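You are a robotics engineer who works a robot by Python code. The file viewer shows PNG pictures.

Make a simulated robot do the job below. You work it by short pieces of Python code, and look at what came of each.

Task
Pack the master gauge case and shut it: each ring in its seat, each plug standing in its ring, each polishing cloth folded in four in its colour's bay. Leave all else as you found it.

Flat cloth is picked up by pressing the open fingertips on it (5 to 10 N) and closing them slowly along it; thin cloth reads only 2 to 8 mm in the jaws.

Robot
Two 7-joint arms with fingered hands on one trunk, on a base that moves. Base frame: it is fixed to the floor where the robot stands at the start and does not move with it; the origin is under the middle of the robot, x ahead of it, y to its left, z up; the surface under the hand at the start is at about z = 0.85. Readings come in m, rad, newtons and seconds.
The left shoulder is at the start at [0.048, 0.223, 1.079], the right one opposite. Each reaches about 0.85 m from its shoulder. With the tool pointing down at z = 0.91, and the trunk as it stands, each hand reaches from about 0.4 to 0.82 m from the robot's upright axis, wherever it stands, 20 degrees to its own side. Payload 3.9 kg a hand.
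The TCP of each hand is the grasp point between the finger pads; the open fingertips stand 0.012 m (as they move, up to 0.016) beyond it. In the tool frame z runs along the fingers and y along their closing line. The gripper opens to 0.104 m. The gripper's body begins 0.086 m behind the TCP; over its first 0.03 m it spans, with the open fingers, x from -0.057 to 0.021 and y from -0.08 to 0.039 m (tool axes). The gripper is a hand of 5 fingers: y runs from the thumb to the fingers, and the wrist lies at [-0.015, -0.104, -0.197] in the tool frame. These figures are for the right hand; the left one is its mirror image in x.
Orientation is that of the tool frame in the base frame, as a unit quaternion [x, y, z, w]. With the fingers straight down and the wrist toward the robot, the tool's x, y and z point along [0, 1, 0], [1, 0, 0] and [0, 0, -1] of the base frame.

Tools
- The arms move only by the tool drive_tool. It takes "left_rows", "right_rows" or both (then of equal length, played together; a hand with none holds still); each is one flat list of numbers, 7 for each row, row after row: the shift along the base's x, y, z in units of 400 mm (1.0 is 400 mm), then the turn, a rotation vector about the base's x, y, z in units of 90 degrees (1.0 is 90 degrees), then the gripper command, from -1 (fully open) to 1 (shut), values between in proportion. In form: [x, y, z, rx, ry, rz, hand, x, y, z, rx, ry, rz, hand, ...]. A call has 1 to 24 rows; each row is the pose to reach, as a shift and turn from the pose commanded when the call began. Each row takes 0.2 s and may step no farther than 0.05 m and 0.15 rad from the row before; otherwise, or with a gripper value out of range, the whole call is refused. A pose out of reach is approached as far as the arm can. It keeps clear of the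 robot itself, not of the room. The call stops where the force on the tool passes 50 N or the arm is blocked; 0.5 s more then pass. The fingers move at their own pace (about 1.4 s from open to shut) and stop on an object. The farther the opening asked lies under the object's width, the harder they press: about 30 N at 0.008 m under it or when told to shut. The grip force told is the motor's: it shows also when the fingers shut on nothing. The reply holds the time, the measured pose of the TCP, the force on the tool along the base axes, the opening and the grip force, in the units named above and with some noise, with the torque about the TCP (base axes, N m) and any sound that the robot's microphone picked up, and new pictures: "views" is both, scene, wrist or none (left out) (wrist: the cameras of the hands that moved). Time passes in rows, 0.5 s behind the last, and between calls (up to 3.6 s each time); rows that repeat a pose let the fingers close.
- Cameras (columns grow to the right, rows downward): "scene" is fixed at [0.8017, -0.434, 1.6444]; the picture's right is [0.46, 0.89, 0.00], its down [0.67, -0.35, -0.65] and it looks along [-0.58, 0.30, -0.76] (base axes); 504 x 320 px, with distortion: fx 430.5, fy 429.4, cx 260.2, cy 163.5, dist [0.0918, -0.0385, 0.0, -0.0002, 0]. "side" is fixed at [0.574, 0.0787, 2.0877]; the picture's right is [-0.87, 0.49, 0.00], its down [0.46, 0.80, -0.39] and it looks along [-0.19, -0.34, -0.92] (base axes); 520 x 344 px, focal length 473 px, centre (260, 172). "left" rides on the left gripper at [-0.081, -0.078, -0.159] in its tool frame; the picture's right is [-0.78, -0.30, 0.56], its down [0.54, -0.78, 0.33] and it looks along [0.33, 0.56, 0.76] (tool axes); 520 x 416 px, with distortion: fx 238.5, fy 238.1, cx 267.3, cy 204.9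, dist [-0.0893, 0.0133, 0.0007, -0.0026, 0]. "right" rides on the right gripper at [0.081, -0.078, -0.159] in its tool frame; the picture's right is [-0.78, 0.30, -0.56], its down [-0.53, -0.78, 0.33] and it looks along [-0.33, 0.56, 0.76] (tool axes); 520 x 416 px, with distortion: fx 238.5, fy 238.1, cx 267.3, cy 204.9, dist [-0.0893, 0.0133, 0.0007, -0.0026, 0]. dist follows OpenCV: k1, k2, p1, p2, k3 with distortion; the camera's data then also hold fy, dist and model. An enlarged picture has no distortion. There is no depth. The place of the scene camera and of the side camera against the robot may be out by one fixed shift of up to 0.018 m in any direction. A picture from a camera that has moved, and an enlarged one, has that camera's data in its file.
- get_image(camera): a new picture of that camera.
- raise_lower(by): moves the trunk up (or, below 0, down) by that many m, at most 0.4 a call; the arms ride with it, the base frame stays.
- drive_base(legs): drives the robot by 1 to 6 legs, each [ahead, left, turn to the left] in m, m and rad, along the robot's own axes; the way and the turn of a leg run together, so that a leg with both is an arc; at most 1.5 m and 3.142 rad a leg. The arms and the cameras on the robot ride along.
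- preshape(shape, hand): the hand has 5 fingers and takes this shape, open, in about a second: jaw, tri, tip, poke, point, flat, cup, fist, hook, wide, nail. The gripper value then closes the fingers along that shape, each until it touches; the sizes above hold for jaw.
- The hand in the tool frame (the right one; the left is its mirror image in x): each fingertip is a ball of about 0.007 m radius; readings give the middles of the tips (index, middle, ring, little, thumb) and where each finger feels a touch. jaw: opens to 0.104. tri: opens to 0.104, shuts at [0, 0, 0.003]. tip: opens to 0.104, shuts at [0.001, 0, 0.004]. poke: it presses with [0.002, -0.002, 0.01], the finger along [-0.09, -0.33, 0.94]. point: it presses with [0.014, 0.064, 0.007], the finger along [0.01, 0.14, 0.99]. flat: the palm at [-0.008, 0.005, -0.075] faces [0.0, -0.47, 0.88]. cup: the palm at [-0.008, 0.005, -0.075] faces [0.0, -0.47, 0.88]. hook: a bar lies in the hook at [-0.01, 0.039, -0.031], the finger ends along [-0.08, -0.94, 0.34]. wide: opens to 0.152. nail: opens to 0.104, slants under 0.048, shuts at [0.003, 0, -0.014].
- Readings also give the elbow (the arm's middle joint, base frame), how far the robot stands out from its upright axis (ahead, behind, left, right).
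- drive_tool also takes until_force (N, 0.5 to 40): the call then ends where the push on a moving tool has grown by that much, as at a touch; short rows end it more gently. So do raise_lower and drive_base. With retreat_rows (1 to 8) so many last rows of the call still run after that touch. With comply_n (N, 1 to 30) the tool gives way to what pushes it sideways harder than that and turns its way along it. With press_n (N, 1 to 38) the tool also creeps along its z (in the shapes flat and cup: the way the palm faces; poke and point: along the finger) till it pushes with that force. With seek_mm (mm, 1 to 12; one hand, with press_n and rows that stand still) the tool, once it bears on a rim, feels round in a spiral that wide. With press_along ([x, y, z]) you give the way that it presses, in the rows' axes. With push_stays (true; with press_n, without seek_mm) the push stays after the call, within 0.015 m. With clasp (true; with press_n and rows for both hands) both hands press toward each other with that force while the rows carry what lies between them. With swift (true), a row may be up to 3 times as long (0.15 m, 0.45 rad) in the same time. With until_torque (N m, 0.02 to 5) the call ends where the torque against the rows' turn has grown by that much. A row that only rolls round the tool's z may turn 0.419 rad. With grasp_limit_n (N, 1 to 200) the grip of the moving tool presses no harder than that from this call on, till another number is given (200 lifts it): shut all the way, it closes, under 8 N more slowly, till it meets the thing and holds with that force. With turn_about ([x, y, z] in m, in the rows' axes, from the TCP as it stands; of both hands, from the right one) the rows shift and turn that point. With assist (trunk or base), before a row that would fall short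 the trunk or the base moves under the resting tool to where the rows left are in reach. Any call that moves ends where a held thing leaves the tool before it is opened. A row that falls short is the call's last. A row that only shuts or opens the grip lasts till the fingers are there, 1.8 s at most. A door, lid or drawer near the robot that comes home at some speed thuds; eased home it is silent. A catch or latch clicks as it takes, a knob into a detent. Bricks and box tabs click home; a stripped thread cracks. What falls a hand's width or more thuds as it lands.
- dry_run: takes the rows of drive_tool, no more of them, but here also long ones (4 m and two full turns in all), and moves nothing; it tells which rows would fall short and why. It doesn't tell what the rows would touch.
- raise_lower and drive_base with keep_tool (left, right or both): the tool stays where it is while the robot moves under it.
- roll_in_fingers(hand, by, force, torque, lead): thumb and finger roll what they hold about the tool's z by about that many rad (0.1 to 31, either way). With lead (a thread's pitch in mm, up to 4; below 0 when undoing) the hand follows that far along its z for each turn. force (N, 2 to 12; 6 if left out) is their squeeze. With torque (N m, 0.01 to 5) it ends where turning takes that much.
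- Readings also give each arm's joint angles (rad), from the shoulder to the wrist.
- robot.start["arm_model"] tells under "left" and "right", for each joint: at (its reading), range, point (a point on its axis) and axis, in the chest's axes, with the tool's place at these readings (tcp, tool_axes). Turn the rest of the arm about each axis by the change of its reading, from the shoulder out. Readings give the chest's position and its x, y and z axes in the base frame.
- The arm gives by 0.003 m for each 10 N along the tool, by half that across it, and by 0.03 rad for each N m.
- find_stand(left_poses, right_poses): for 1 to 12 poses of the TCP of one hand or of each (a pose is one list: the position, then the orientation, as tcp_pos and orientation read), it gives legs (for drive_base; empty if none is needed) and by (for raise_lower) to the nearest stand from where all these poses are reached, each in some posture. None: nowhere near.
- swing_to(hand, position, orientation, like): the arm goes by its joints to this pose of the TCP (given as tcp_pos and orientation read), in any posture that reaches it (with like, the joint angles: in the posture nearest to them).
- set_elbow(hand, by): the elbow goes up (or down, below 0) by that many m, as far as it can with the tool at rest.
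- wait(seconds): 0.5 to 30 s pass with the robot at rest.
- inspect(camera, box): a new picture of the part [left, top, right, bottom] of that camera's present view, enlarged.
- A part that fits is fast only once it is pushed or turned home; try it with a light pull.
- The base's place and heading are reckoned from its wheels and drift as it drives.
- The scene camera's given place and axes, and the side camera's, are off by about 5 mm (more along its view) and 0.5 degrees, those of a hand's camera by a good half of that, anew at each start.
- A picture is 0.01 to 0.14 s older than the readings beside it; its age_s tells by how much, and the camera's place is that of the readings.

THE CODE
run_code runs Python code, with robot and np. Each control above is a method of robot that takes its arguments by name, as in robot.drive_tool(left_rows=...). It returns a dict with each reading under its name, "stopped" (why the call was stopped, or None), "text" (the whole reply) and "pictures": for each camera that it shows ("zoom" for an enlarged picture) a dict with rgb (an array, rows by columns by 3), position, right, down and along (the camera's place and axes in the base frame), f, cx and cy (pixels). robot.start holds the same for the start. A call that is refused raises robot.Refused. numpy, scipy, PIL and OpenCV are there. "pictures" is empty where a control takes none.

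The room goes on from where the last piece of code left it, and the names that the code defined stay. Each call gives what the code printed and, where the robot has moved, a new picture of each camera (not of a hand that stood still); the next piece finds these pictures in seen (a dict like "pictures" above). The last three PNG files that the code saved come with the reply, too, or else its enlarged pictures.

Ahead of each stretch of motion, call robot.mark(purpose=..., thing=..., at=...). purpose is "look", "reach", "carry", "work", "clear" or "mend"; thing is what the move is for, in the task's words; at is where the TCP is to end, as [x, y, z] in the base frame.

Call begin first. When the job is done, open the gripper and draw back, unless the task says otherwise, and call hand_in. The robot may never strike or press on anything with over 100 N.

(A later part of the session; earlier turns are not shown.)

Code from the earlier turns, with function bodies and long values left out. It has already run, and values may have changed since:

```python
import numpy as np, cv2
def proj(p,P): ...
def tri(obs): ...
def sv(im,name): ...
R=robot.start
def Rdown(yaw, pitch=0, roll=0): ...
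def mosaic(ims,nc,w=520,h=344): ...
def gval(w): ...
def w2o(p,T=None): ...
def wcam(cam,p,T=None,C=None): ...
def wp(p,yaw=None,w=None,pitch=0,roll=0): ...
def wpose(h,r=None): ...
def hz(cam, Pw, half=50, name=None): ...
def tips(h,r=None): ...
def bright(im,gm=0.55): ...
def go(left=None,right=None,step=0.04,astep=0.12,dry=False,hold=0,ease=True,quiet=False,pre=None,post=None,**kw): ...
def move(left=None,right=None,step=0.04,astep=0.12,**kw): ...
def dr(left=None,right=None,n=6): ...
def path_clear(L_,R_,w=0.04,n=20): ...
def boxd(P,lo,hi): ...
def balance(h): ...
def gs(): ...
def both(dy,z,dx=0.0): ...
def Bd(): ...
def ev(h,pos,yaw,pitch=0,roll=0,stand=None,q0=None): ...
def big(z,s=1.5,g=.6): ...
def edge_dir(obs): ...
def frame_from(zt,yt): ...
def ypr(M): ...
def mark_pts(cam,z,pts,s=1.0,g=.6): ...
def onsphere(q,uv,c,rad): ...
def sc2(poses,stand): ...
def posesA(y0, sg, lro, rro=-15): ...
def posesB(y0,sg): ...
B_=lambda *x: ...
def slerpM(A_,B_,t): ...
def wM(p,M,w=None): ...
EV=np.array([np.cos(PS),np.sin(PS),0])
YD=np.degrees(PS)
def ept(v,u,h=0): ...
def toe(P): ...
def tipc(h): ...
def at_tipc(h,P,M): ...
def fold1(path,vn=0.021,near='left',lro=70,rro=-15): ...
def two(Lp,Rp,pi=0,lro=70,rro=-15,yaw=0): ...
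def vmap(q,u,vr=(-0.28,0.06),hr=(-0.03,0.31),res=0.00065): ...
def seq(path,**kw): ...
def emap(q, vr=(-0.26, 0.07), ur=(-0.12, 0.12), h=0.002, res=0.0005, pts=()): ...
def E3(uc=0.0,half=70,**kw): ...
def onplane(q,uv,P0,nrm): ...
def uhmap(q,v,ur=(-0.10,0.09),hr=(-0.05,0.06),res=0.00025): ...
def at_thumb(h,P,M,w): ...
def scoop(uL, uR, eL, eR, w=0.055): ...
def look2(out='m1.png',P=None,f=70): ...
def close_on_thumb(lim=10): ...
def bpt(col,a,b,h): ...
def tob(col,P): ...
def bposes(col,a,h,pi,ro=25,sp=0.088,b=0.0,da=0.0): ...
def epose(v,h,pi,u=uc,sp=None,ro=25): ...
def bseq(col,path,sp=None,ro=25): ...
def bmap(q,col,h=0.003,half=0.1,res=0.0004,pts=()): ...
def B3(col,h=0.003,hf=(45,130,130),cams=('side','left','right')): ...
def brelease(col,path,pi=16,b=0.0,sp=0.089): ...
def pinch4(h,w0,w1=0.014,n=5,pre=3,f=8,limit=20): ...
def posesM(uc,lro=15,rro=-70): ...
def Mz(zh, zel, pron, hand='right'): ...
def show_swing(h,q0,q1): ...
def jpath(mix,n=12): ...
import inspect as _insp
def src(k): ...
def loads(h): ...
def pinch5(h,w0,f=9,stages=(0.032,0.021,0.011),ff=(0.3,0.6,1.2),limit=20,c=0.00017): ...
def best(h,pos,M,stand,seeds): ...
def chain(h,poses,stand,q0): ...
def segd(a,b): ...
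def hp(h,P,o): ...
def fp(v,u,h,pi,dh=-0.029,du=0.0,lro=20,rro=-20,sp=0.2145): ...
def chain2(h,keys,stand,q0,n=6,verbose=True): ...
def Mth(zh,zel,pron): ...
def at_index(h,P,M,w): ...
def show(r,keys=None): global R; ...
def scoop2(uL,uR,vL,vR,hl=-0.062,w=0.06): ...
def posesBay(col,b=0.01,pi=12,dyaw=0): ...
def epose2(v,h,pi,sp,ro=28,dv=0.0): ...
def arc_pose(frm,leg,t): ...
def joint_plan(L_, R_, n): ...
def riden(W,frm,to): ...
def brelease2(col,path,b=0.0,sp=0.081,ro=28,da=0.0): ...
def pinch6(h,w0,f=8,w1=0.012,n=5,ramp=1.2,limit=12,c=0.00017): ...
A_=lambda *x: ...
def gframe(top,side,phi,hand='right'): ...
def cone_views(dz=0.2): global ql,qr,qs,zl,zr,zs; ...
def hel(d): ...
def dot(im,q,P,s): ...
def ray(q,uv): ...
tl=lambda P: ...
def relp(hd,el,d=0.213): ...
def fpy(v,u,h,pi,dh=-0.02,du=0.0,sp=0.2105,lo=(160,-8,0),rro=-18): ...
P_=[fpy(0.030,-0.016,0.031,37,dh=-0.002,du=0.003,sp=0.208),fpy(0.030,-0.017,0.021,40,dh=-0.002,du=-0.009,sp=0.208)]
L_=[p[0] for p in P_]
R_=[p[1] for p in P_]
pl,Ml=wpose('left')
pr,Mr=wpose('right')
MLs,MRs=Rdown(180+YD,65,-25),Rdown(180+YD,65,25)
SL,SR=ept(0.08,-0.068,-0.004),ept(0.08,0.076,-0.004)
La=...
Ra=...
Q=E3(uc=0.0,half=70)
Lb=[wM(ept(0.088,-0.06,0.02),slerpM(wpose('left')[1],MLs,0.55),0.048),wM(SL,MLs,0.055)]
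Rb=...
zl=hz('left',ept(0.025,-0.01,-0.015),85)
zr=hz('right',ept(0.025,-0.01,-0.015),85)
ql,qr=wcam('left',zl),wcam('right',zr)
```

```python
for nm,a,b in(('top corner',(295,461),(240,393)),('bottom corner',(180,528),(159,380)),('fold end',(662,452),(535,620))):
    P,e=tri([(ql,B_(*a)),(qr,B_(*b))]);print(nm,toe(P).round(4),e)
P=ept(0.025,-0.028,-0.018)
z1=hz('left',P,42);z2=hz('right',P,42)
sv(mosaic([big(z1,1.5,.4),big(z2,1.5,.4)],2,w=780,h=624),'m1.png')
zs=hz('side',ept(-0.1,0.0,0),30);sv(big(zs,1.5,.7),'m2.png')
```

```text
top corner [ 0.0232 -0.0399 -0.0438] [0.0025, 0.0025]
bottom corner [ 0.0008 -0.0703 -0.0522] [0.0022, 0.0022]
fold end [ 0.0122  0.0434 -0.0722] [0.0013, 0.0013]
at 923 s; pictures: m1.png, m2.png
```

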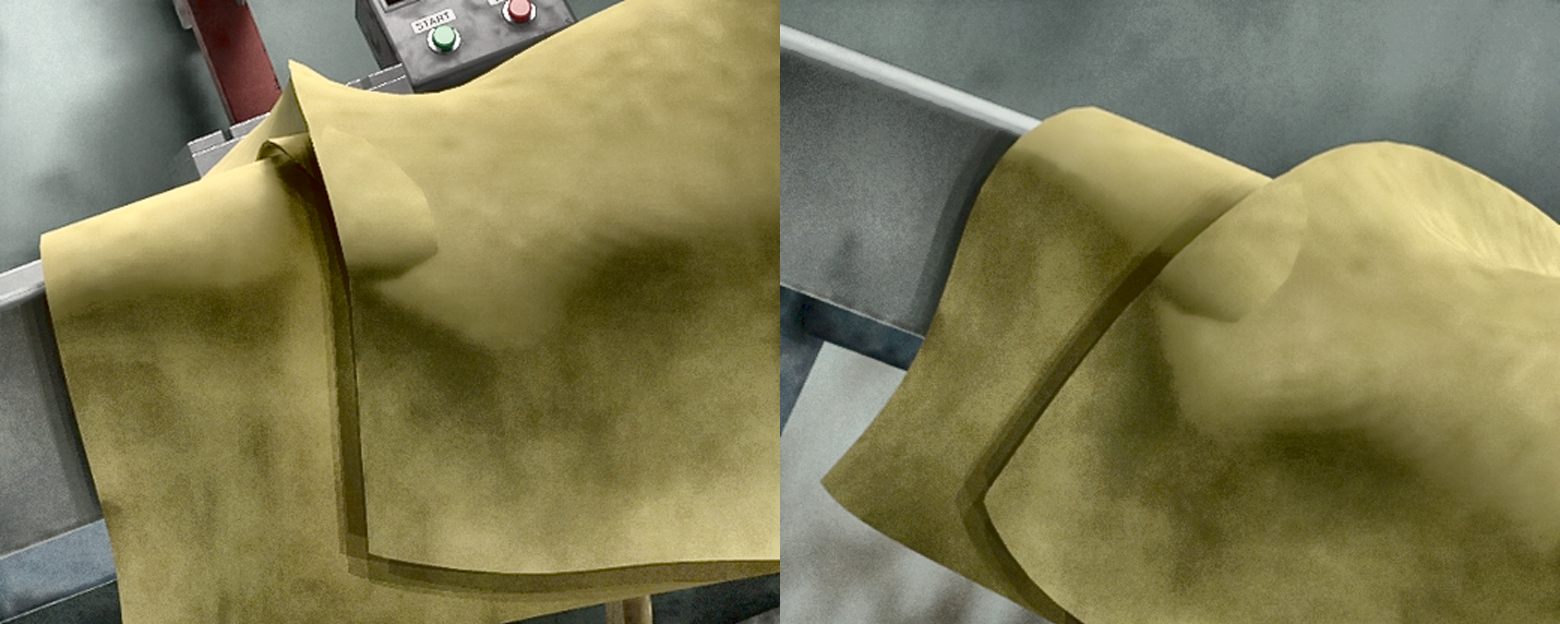

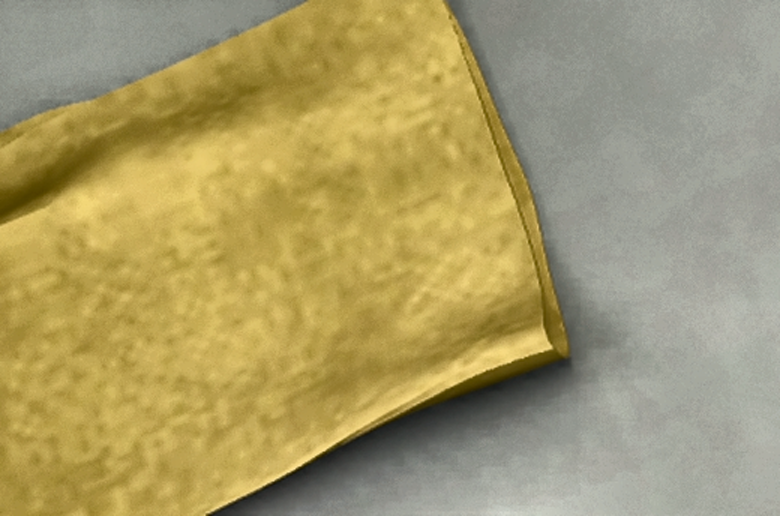

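```python
qa=Q['left'];print(toe(qa['position']))
im=qa['rgb'][190:270,260:360];sv(cv2.resize(bright(im,.5),None,fx=10,fy=10,interpolation=cv2.INTER_CUBIC),'m1.png')
def ymask(rgb):
    a=rgb.astype(float);return (a[...,0]-a[...,2]>0.45*a[...,0])&(a[...,0]>25)&(a[...,1]>0.55*a[...,0])
mk_=ymask(qa['rgb'])
# top hem as seen now by the left camera, followed along its ray till it leaves the cloth in the earlier picture
cl=np.array(ql['position'])
for uv in((297,461),(340,469),(390,471),(440,468),(500,464),(560,460),(620,455),(660,452)):
    d_=ray(ql,B_(*uv))[0];out=None
    for v_ in np.arange(-0.005,0.05,0.0005):
        P=onplane(ql,B_(*uv),ept(v_,0,0),EV);x,y=proj(qa,P)[0]
        if not mk_[int(round(y)),int(round(x))] : out=toe(P).round(4);break
    print(uv,out)
for uv in((300,506),(400,486),(480,472)):print('lower',uv,[toe(onplane(ql,B_(*uv),ept(v_,0,0),EV)).round(4) for v_ in(0.003,0.012)])
```

```text
[ 0.17801339 -0.01331467  0.19830158]
(297, 461) [ 0.02   -0.0393 -0.0419]
(340, 469) [ 0.0325 -0.0324 -0.0448]
(390, 471) [ 0.0335 -0.0226 -0.0488]
(440, 468) [ 0.0315 -0.0117 -0.0523]
(500, 464) [ 0.0315  0.0009 -0.0561]
(560, 460) [ 0.031   0.0137 -0.0599]
(620, 455) [ 0.0275  0.0277 -0.0643]
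(660, 452) [ 0.0185  0.0401 -0.0691]
lower (300, 506) [array([ 0.003 , -0.0408, -0.0548]), array([ 0.012 , -0.0416, -0.0531])]
lower (400, 486) [array([ 0.003 , -0.0159, -0.0588]), array([ 0.012 , -0.0177, -0.0569])]
lower (480, 472) [array([ 0.003 ,  0.0037, -0.0624]), array([ 0.012 ,  0.0013, -0.0604])]
at 923 s; pictures: m1.png
```

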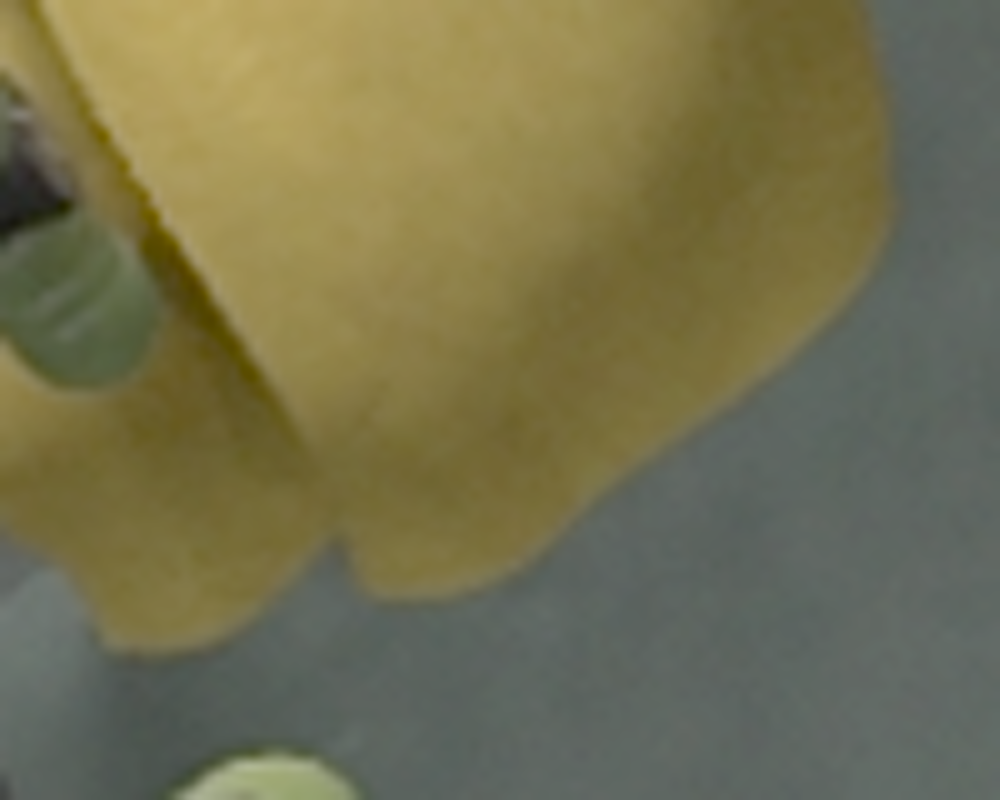

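```python
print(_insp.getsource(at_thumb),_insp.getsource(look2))
w=0.085;MLg,MRg=Rdown(180+YD,88,-28),Rdown(180+YD,88,28)
P=[(0.056,-0.02,-0.068),(0.032,0.003,-0.075),(0.020,0.006,-0.073),(0.020,0.006,-0.056),(0.029,0.006,-0.042),(0.040,0.005,-0.024),(0.046,0.004,-0.006)]
S_=[wM(at_thumb('left',ept(*p),MLg,w),MLg,w) for p in P]
c_=path_clear(S_,[wM(*wpose('right'))],0.07);print(c_,dr(S_,None,n=14))
if c_>0.008:
    robot.mark(purpose='mend',thing='yellow polishing cloth',at=S_[-1][0].tolist())
    r=move(S_[:4],step=0.011,astep=0.09,quiet=True);gs();print(toe(tips('left')[4]).round(4),toe(tips('left')[0]).round(4))
    zl=hz('left',ept(0.025,-0.01,-0.035),95);zr=hz('right',ept(0.025,-0.01,-0.035),70)
    sv(mosaic([big(zl,1.5,.45),big(zr,1.5,.45)],2,w=780,h=624),'m1.png')
```

```text
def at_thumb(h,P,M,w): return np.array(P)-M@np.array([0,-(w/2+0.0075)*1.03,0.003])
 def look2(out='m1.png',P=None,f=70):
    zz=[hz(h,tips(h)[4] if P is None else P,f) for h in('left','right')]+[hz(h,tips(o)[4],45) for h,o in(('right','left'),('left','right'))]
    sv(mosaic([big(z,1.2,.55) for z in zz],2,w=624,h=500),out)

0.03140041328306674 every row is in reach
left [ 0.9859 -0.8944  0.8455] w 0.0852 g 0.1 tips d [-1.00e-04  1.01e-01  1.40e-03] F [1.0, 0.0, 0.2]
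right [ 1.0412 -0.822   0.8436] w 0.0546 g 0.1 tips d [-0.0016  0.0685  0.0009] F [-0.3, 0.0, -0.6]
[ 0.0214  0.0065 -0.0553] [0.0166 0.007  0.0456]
at 927 s; pictures: scene, left, side, m1.png
```

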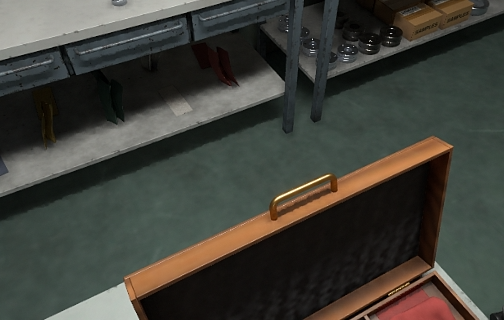

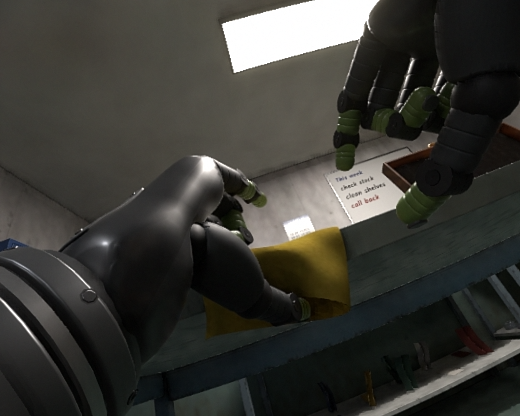

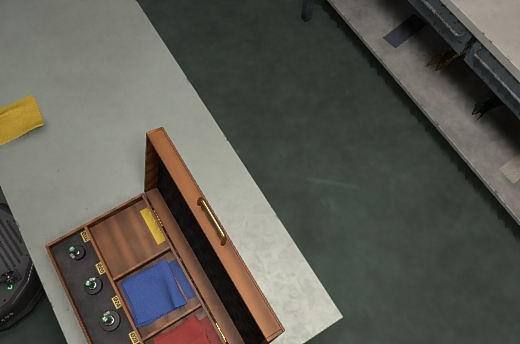

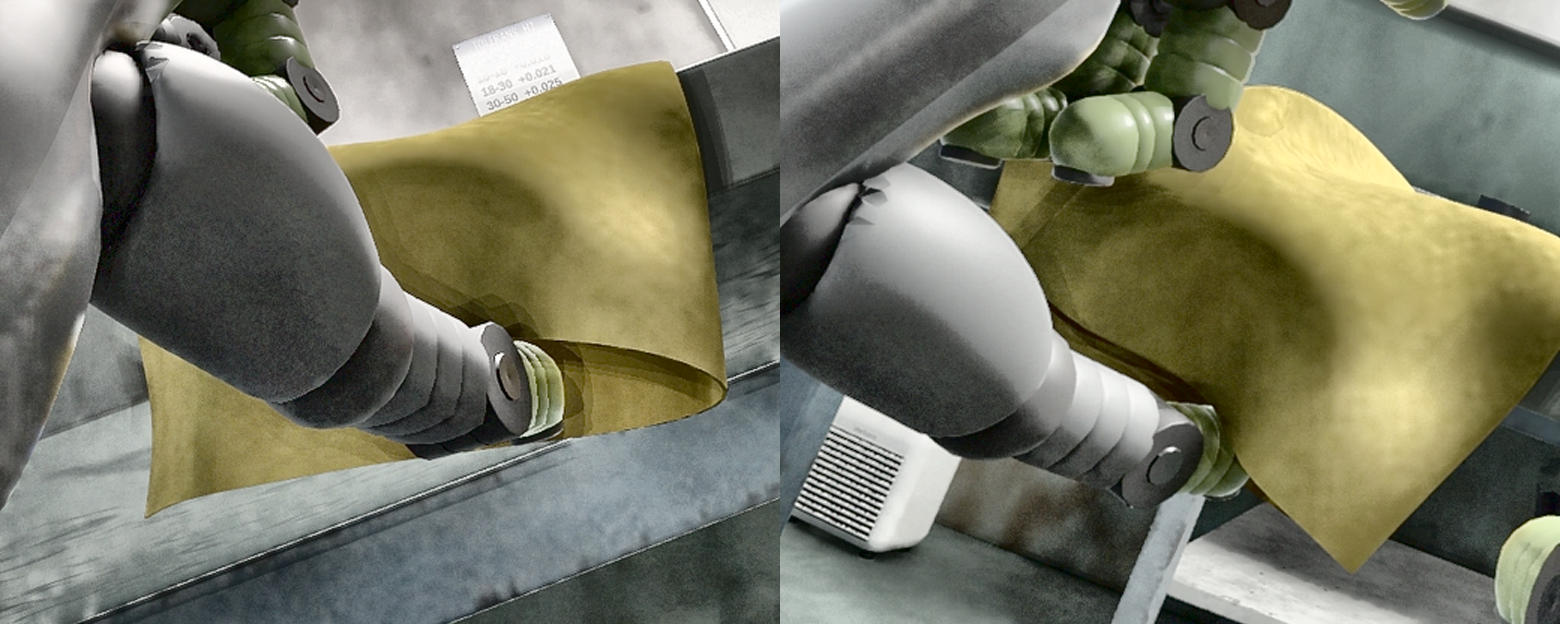

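```python
r=move(S_[4:],step=0.007,quiet=True);print(toe(tips('left')[4]).round(4))
zl=hz('left',ept(0.03,-0.02,-0.015),110);zr=hz('right',ept(0.03,-0.015,-0.015),80)
sv(mosaic([big(zl,1.5,.45),big(zr,1.5,.45)],2,w=780,h=624),'m1.png')
```

```text
[ 0.047   0.0042 -0.0038]
at 929 s; pictures: scene, left, side, m1.png
```

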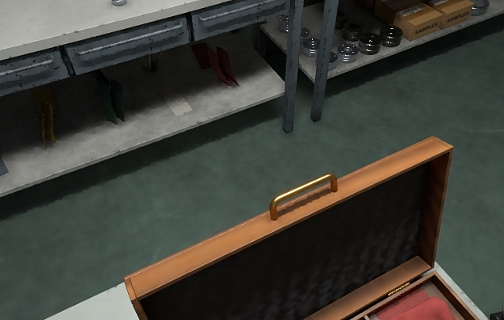

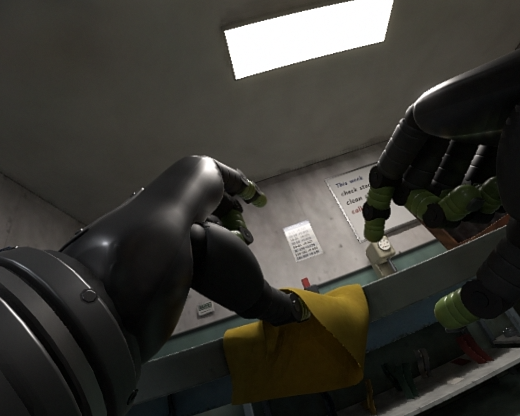

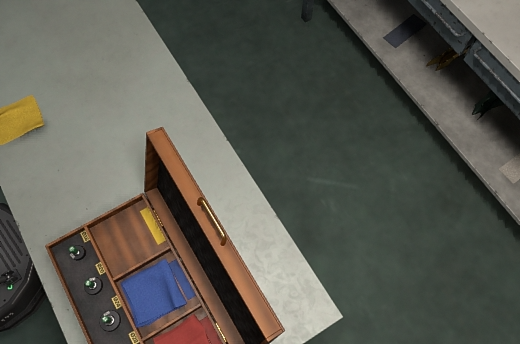

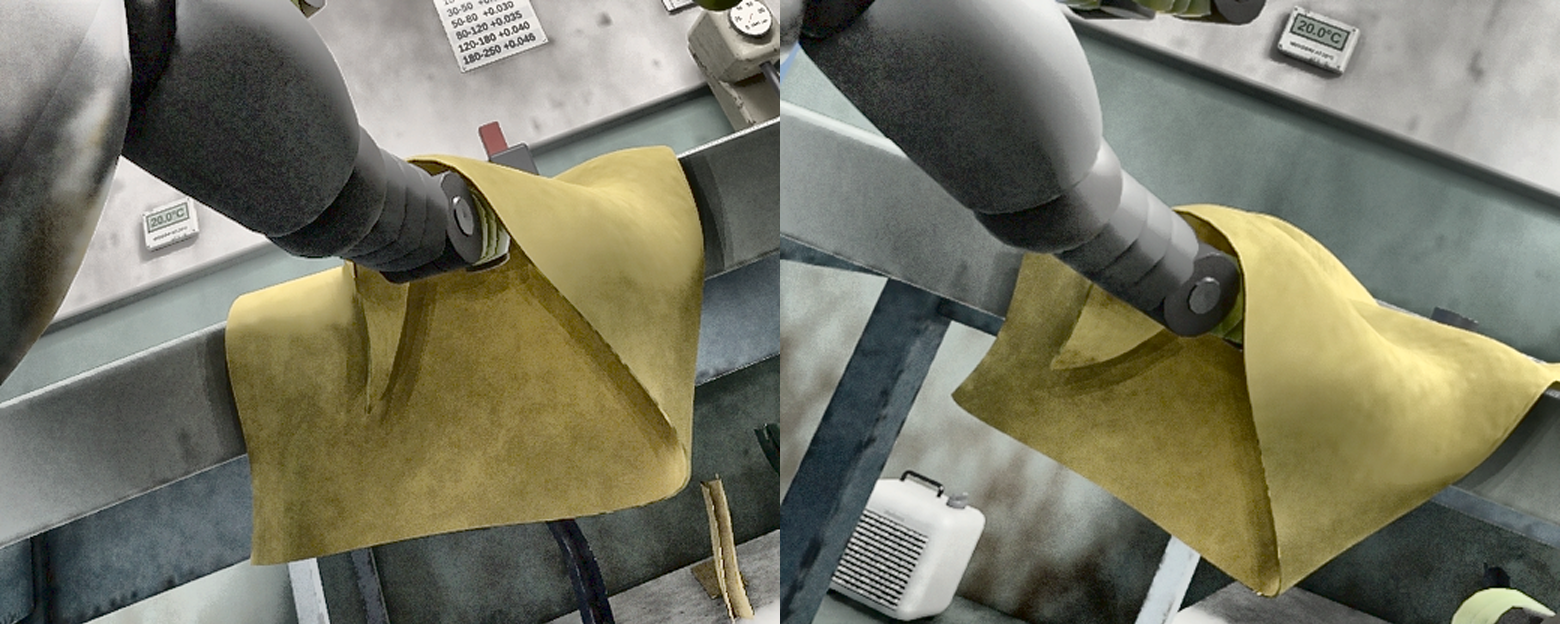

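```python
ql,qr=wcam('left',zl),wcam('right',zr)
for nm,a,b in(('C1',(368,412),(272,368)),('bottom corner',(252,564),(172,399)),('fold end',(686,485),(496,595))):
    P,e=tri([(ql,B_(*a)),(qr,B_(*b))]);print(nm,toe(P).round(4),e)
P=[(0.040,-0.018,-0.006),(0.035,-0.040,-0.015)]
S_=[wM(at_thumb('left',ept(*p),MLg,w),MLg,w) for p in P]
robot.mark(purpose='mend',thing='yellow polishing cloth',at=S_[-1][0].tolist())
r=move(S_,step=0.007,quiet=True);print(toe(tips('left')[4]).round(4))
zl=hz('left',ept(0.03,-0.03,-0.02),110);zr=hz('right',ept(0.03,-0.025,-0.02),80)
sv(mosaic([big(zl,1.5,.45),big(zr,1.5,.45)],2,w=780,h=624),'m1.png')
```

```text
C1 [ 0.0592 -0.0251 -0.0311] [0.0013, 0.0013]
bottom corner [ 0.0175 -0.062  -0.0505] [0.0019, 0.0019]
fold end [ 0.0343  0.0268 -0.0613] [0.0016, 0.0016]
[ 0.0345 -0.0408 -0.0164]
at 931 s; pictures: scene, left, side, m1.png
```

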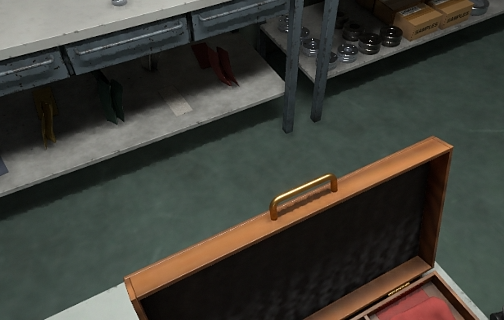

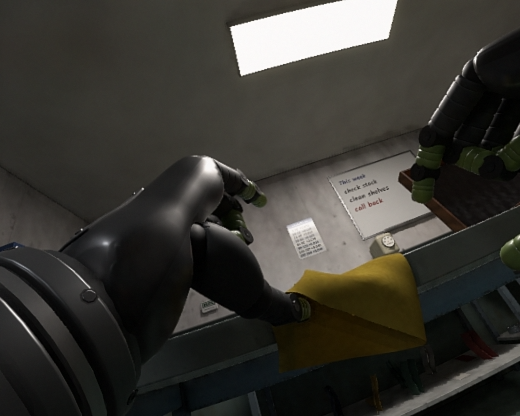

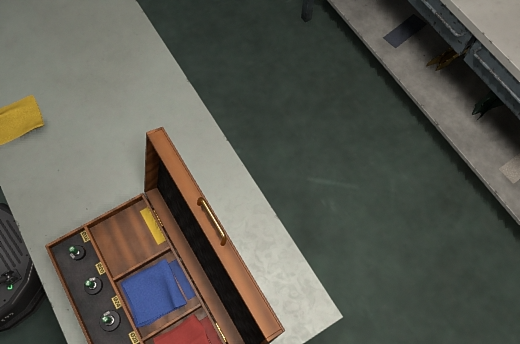

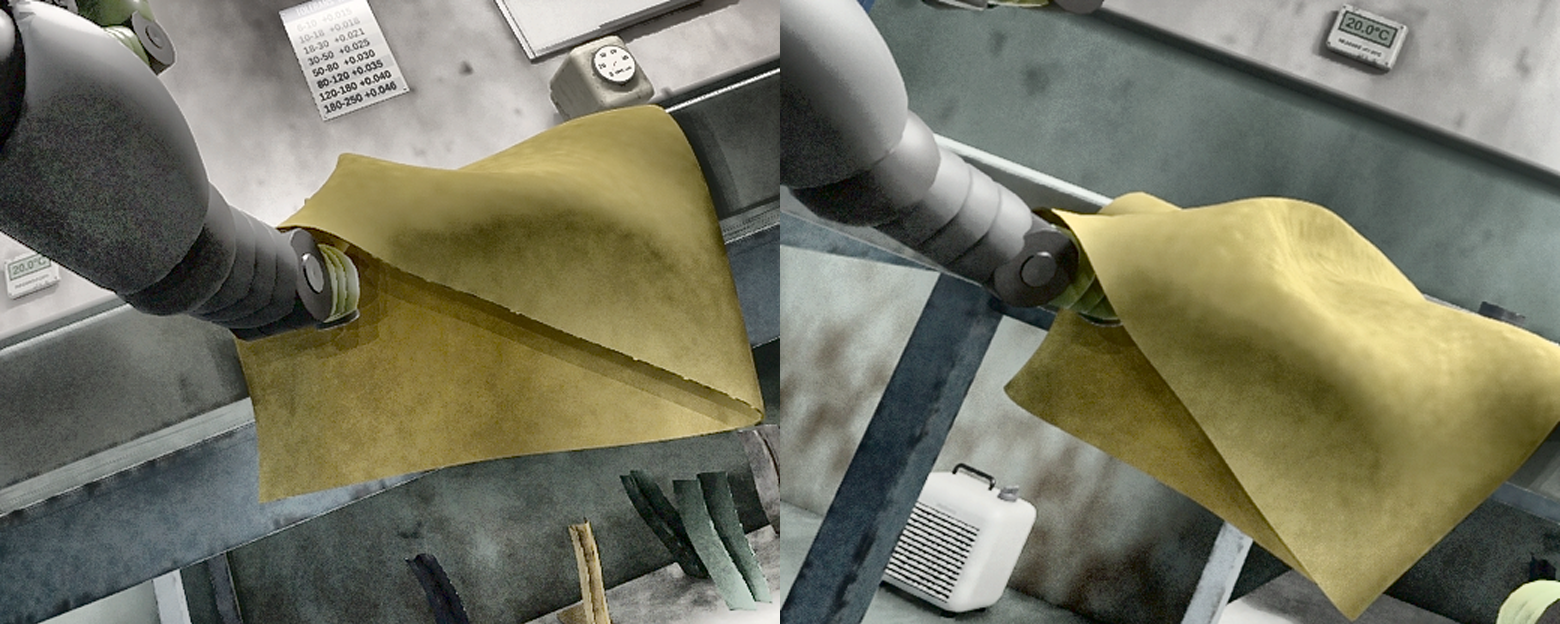

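```python
P=[(0.031,-0.058,-0.028),(0.028,-0.076,-0.042),(0.030,-0.094,-0.054)]
S_=[wM(at_thumb('left',ept(*p),MLg,w),MLg,w) for p in P]+[wM(at_thumb('left',ept(0.052,-0.09,-0.066),MLg,0.08),MLg,0.08),wM(at_thumb('left',ept(0.066,-0.075,-0.068),MLg,0.075),MLg,0.075)]
robot.mark(purpose='mend',thing='yellow polishing cloth',at=S_[2][0].tolist())
r=move(S_,step=0.008,quiet=True);print(toe(tips('left')[4]).round(4))
zl=hz('left',ept(0.025,-0.015,-0.025),95);zr=hz('right',ept(0.025,-0.015,-0.025),85);ql,qr=wcam('left',zl),wcam('right',zr)
sv(mosaic([big(zl,1.5,.45),big(zr,1.5,.45)],2,w=780,h=624),'m1.png')
zs=hz('side',ept(-0.1,0.0,0),30);sv(big(zs,1.5,.7),'m2.png')
```

```text
[ 0.0661 -0.0738 -0.0677]
at 935 s; pictures: scene, left, side, m1.png, m2.png
```

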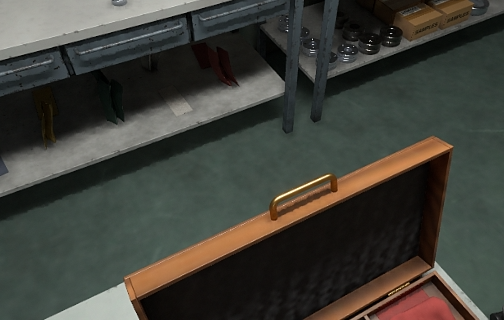

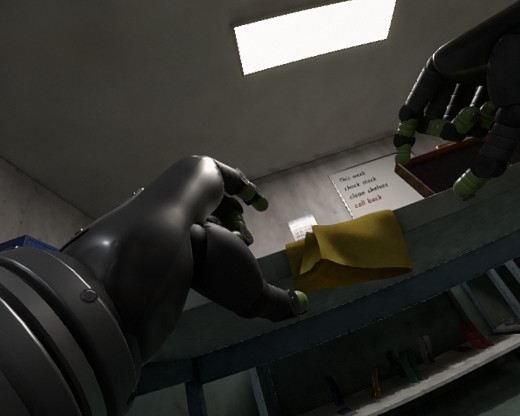

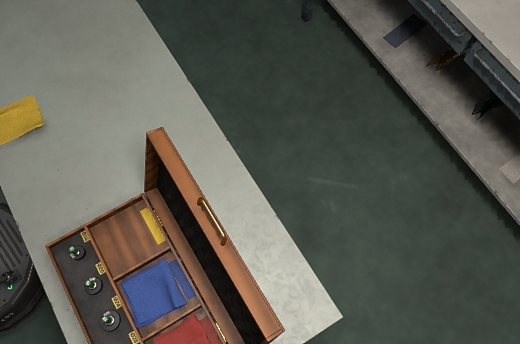

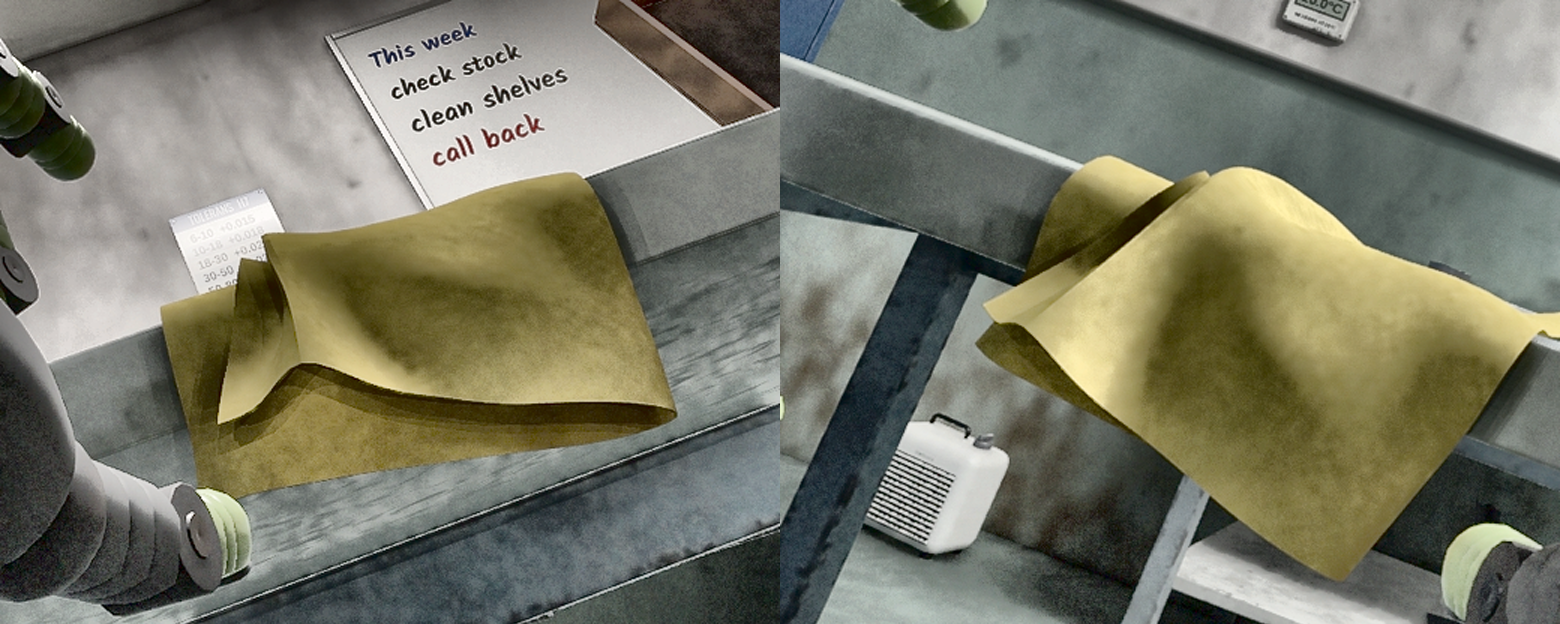

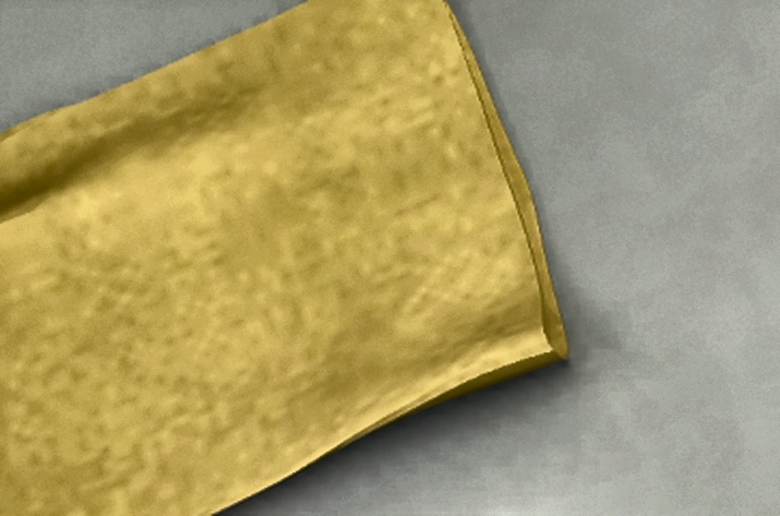

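```python
for nm,a,b in(('C1',(218,424),(203,304)),('ridge end',(303,364),(228,323)),('valley',(410,394),(330,418)),('bottom corner',(202,503),(195,343)),('fold end',(677,413),(563,580))):
    P,e=tri([(ql,B_(*a)),(qr,B_(*b))]);print(nm,toe(P).round(4),e)
```

```text
C1 [ 0.0258 -0.0609 -0.0403] [0.001, 0.001]
ridge end [ 0.0485 -0.0418 -0.0393] [0.0001, 0.0001]
valley [ 0.0356 -0.019  -0.0514] [0.0019, 0.0019]
bottom corner [ 0.006  -0.0693 -0.0526] [0.0016, 0.0016]
fold end [ 0.0166  0.0412 -0.0715] [0.0016, 0.0016]
at 935 s; pictures: none, as the robot has not moved
```

```python
uL,uR=-0.047,0.030;w=0.09
PLs=[(0.045,uL-0.014,-0.072),(0.022,uL-0.004,-0.073),(0.001,uL,-0.071),(-0.001,uL,-0.053),(0.009,uL,-0.043),(0.021,uL,-0.034),(0.031,uL,-0.023),(0.036,uL,-0.0115)]
PRs=[(0.05,uR+0.016,-0.078),(0.024,uR+0.003,-0.087),(0.002,uR,-0.085),(0.0,uR,-0.066),(0.012,uR,-0.056),(0.028,uR,-0.046),(0.042,uR,-0.030),(0.049,uR,-0.0115)]
S_={'left':[wM(at_thumb('left',ept(*p),MLg,w),MLg,w) for p in PLs],'right':[wM(at_thumb('right',ept(*p),MRg,w),MRg,w) for p in PRs]}
c_=path_clear(S_['left'],S_['right'],0.09,n=30);print(c_,dr(S_['left'],S_['right'],n=20))
if c_>0.004:
    robot.mark(purpose='reach',thing='yellow polishing cloth',at=S_['right'][-1][0].tolist())
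    r=move(S_['left'][:4],S_['right'][:4],step=0.011,astep=0.09,quiet=True);gs()
    print([toe(tips(h)[4]).round(4) for h in('left','right')],[toe(tips(h)[0]).round(4) for h in('left','right')])
    look2()
```

```text
0.028380121719082912 every row is in reach
left [ 0.9657 -0.9483  0.8522] w 0.09 g 0.1 tips d [-0.0007  0.1056  0.0004] F [-0.6, 0.9, 0.0]
right [ 0.9655 -0.8695  0.84  ] w 0.0905 g 0.1 tips d [0.0007 0.1053 0.0009] F [0.6, -0.9, 0.0]
[array([-0.0015, -0.048 , -0.0511]), array([ 0.0014,  0.0298, -0.063 ])] [array([-0.005 , -0.0467,  0.0544]), array([-0.0027,  0.0288,  0.0422])]
at 939 s; pictures: scene, right, left, side, m1.png
```

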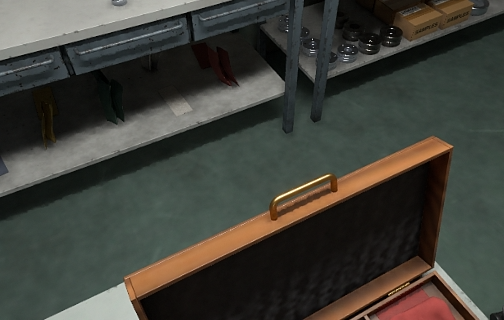

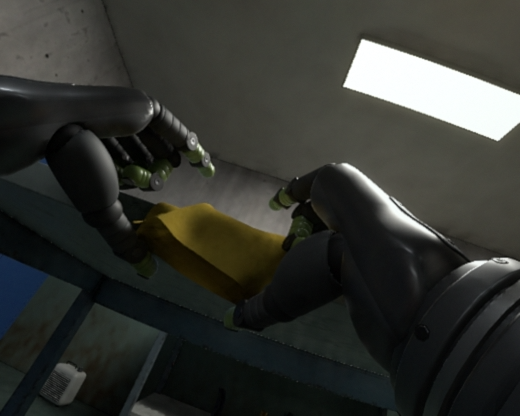

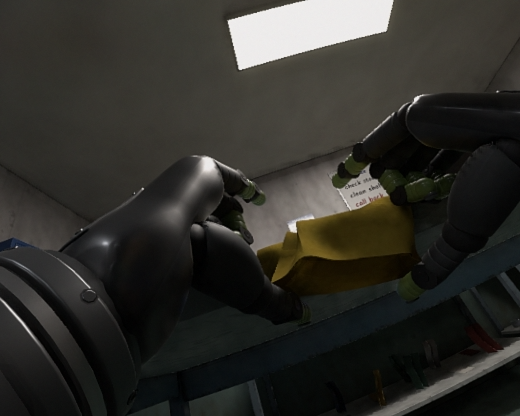

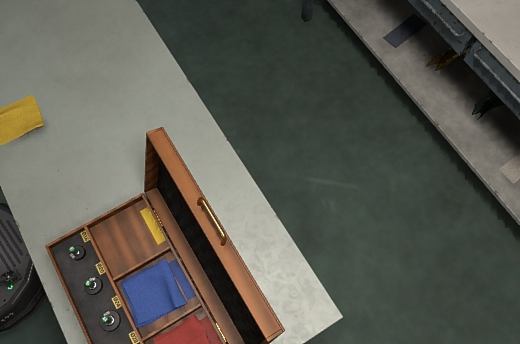

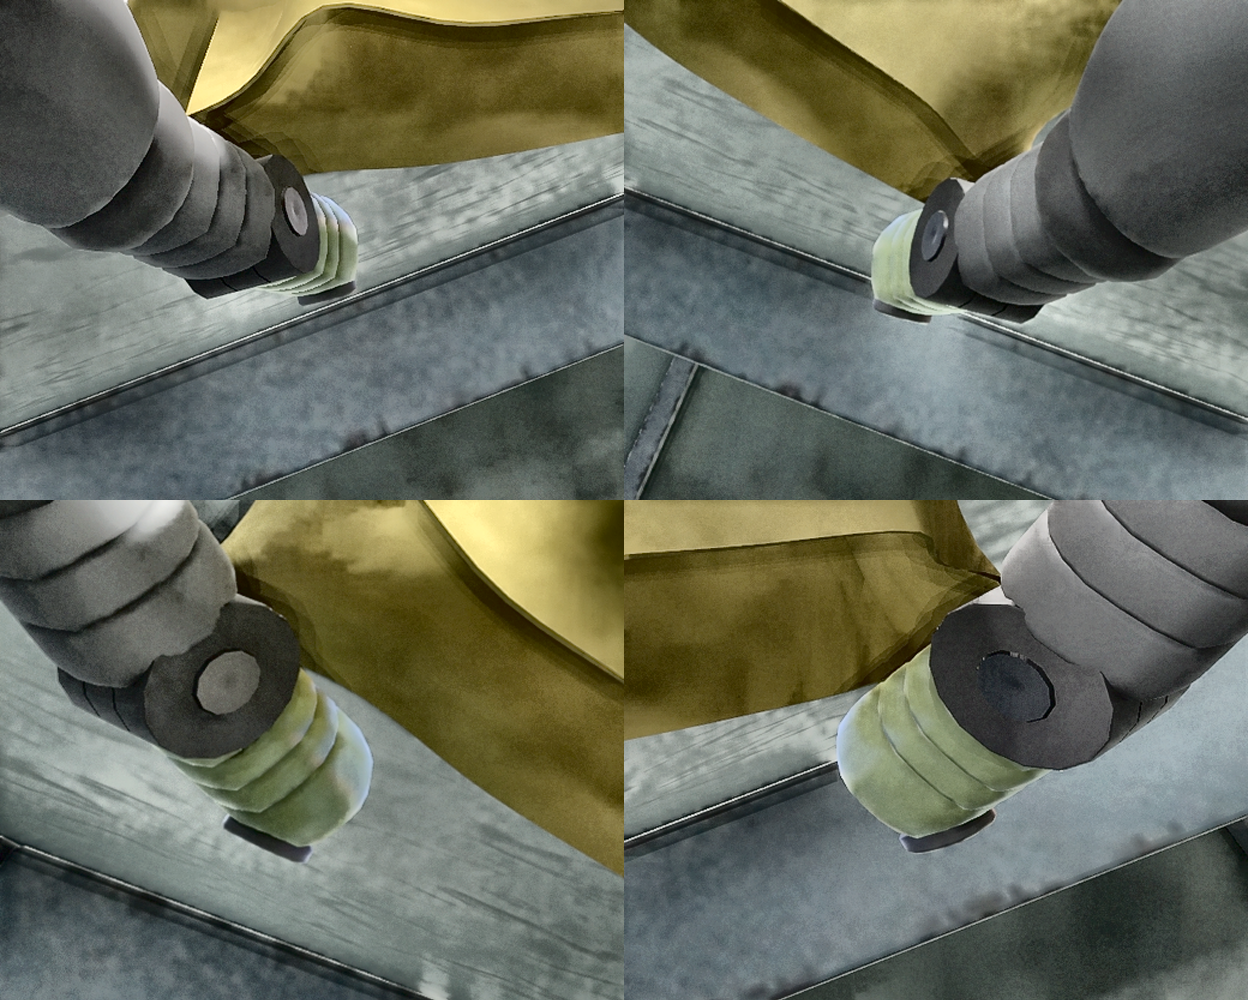

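```python
r=move(S_['left'][4:],S_['right'][4:],step=0.007,quiet=True);gs()
print([toe(tips(h)[4]).round(4) for h in('left','right')])
P=ept(0.04,-0.03,0.0)
zl=hz('left',P,100);zr=hz('right',P,95);ql,qr=wcam('left',zl),wcam('right',zr)
sv(mosaic([big(zl,1.5,.4),big(zr,1.5,.4)],2,w=780,h=624),'m1.png');look2('m2.png')
```

```text
left [ 1.0017 -0.9469  0.8915] w 0.09 g 0.1 tips d [-0.0007  0.1056  0.0004] F [0.0, 0.3, 0.4]
right [ 1.0116 -0.8681  0.8913] w 0.0906 g 0.2 tips d [0.0007 0.1053 0.0009] F [0.8, -0.2, 0.7]
[array([ 0.0347, -0.0472, -0.0118]), array([ 0.0475,  0.0299, -0.0117])]
at 942 s; pictures: scene, right, left, side, m1.png, m2.png
```

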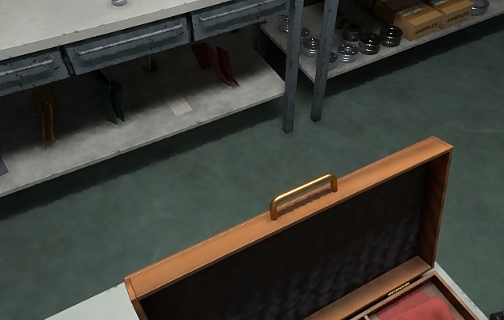

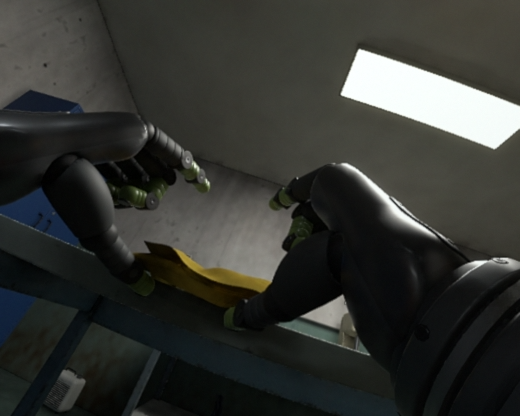

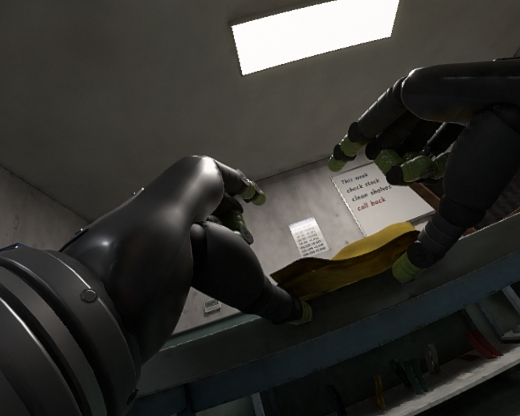

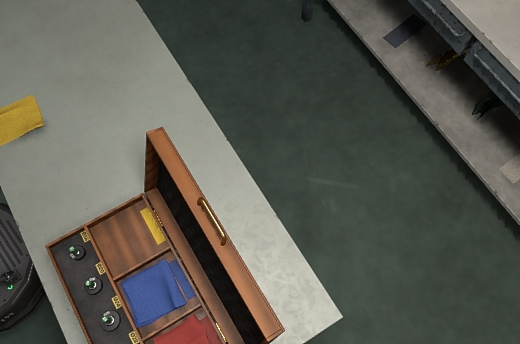

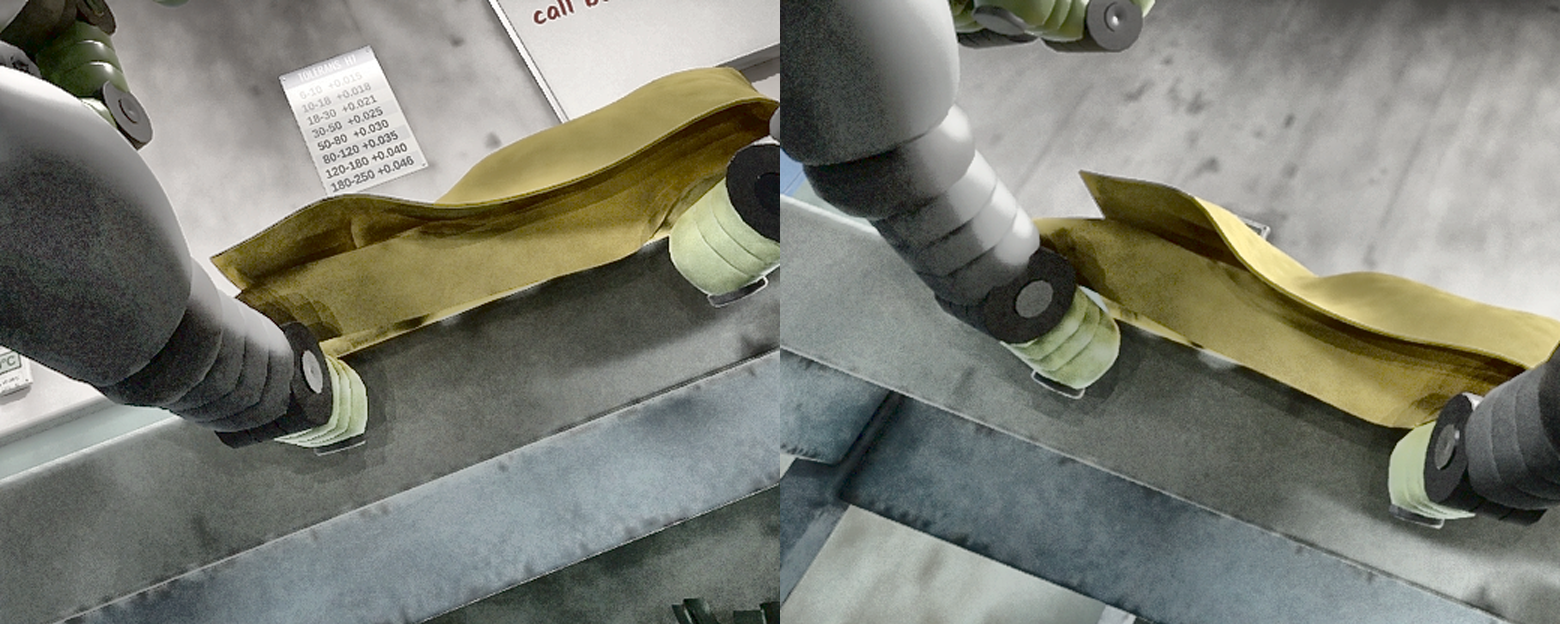

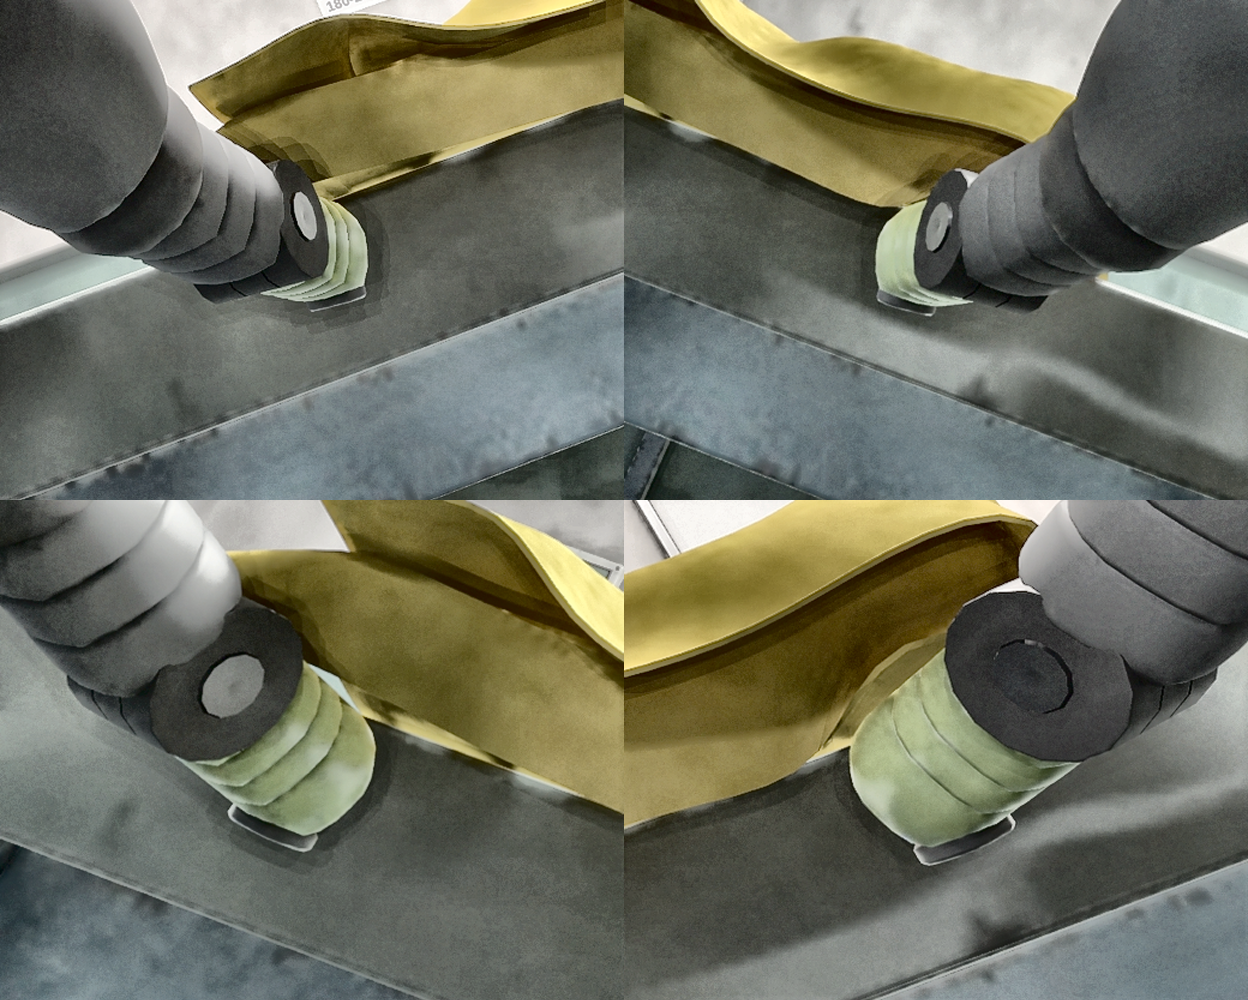

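```python
for nm,a,b in(('C1',(211,258),(299,171)),('ridge',(352,195),(415,196)),('valley',(450,207),(480,280))):
    P,e=tri([(ql,B_(*a)),(qr,B_(*b))]);print(nm,toe(P).round(4),e)
for v_ in(0.02,0.035,0.05):print(v_,toe(onplane(ql,B_(243,292),ept(v_,0,0),EV)).round(4),toe(onplane(qr,B_(325,218),ept(v_,0,0),EV)).round(4))
n_=np.cross(ray(ql,B_(211,258))[0],ray(ql,B_(243,292))[0]);d_=ray(qr,B_(325,218))[0];c1,c2=np.array(qr['position']),np.array(ql['position']);print('hem',toe(c1+d_*(n_@(c2-c1))/(n_@d_)).round(4))
```

```text
C1 [ 0.0566 -0.057   0.0122] [0.0002, 0.0002]
ridge [ 0.0658 -0.0303  0.0122] [0.0004, 0.0004]
valley [ 0.0592 -0.014   0.0049] [0.001, 0.001]
0.02 [ 0.02   -0.0537  0.0134] [ 0.02   -0.0642  0.013 ]
0.035 [ 0.035  -0.0536  0.0099] [ 0.035  -0.0573  0.0099]
0.05 [ 0.05   -0.0535  0.0064] [ 0.05   -0.0503  0.0067]
hem [ 0.0428 -0.0536  0.0082]
at 942 s; pictures: none, as the robot has not moved
```

```python
W_={}
for h,M,T0,T1 in(('left',MLg,toe(tips('left')[4]),(0.038,-0.040,-0.007)),('right',MRg,toe(tips('right')[4]),(0.049,0.032,-0.008))):
    W_[h]=[wM(at_thumb(h,ept(*(np.array(T0)*(1-t)+np.array(T1)*t)),M,w_),M,w_) for t,w_ in((0.5,0.068),(0.9,0.046),(1,0.025),(1,0.007))]
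c_=path_clear(W_['left'],W_['right'],0.02);print(c_)
if c_>0.004:
    robot.mark(purpose='reach',thing='yellow polishing cloth',at=W_['right'][-1][0].tolist())
    r=go(W_['left'],W_['right'],step=0.0055,ease=False,quiet=True,post={'left':1.0,'right':1.0},grasp_limit_n=4);gs();print([toe(tipc(h)).round(4) for h in('left','right')])
    look2()
```

```text
0.023192412573315238
left [ 1.0053 -0.9408  0.8554] w 0.0 g 3.8 tips d [-0.0025  0.0141  0.0005] F [-0.1, 0.0, -0.7]
right [ 1.0149 -0.866   0.8533] w 0.0067 g 4.4 tips d [0.0018 0.0137 0.0005] F [0.8, 0.0, -0.1]
[array([ 0.0367, -0.0389,  0.0045]), array([0.0503, 0.0302, 0.0024])]
at 946 s; pictures: scene, right, left, side, m1.png
```

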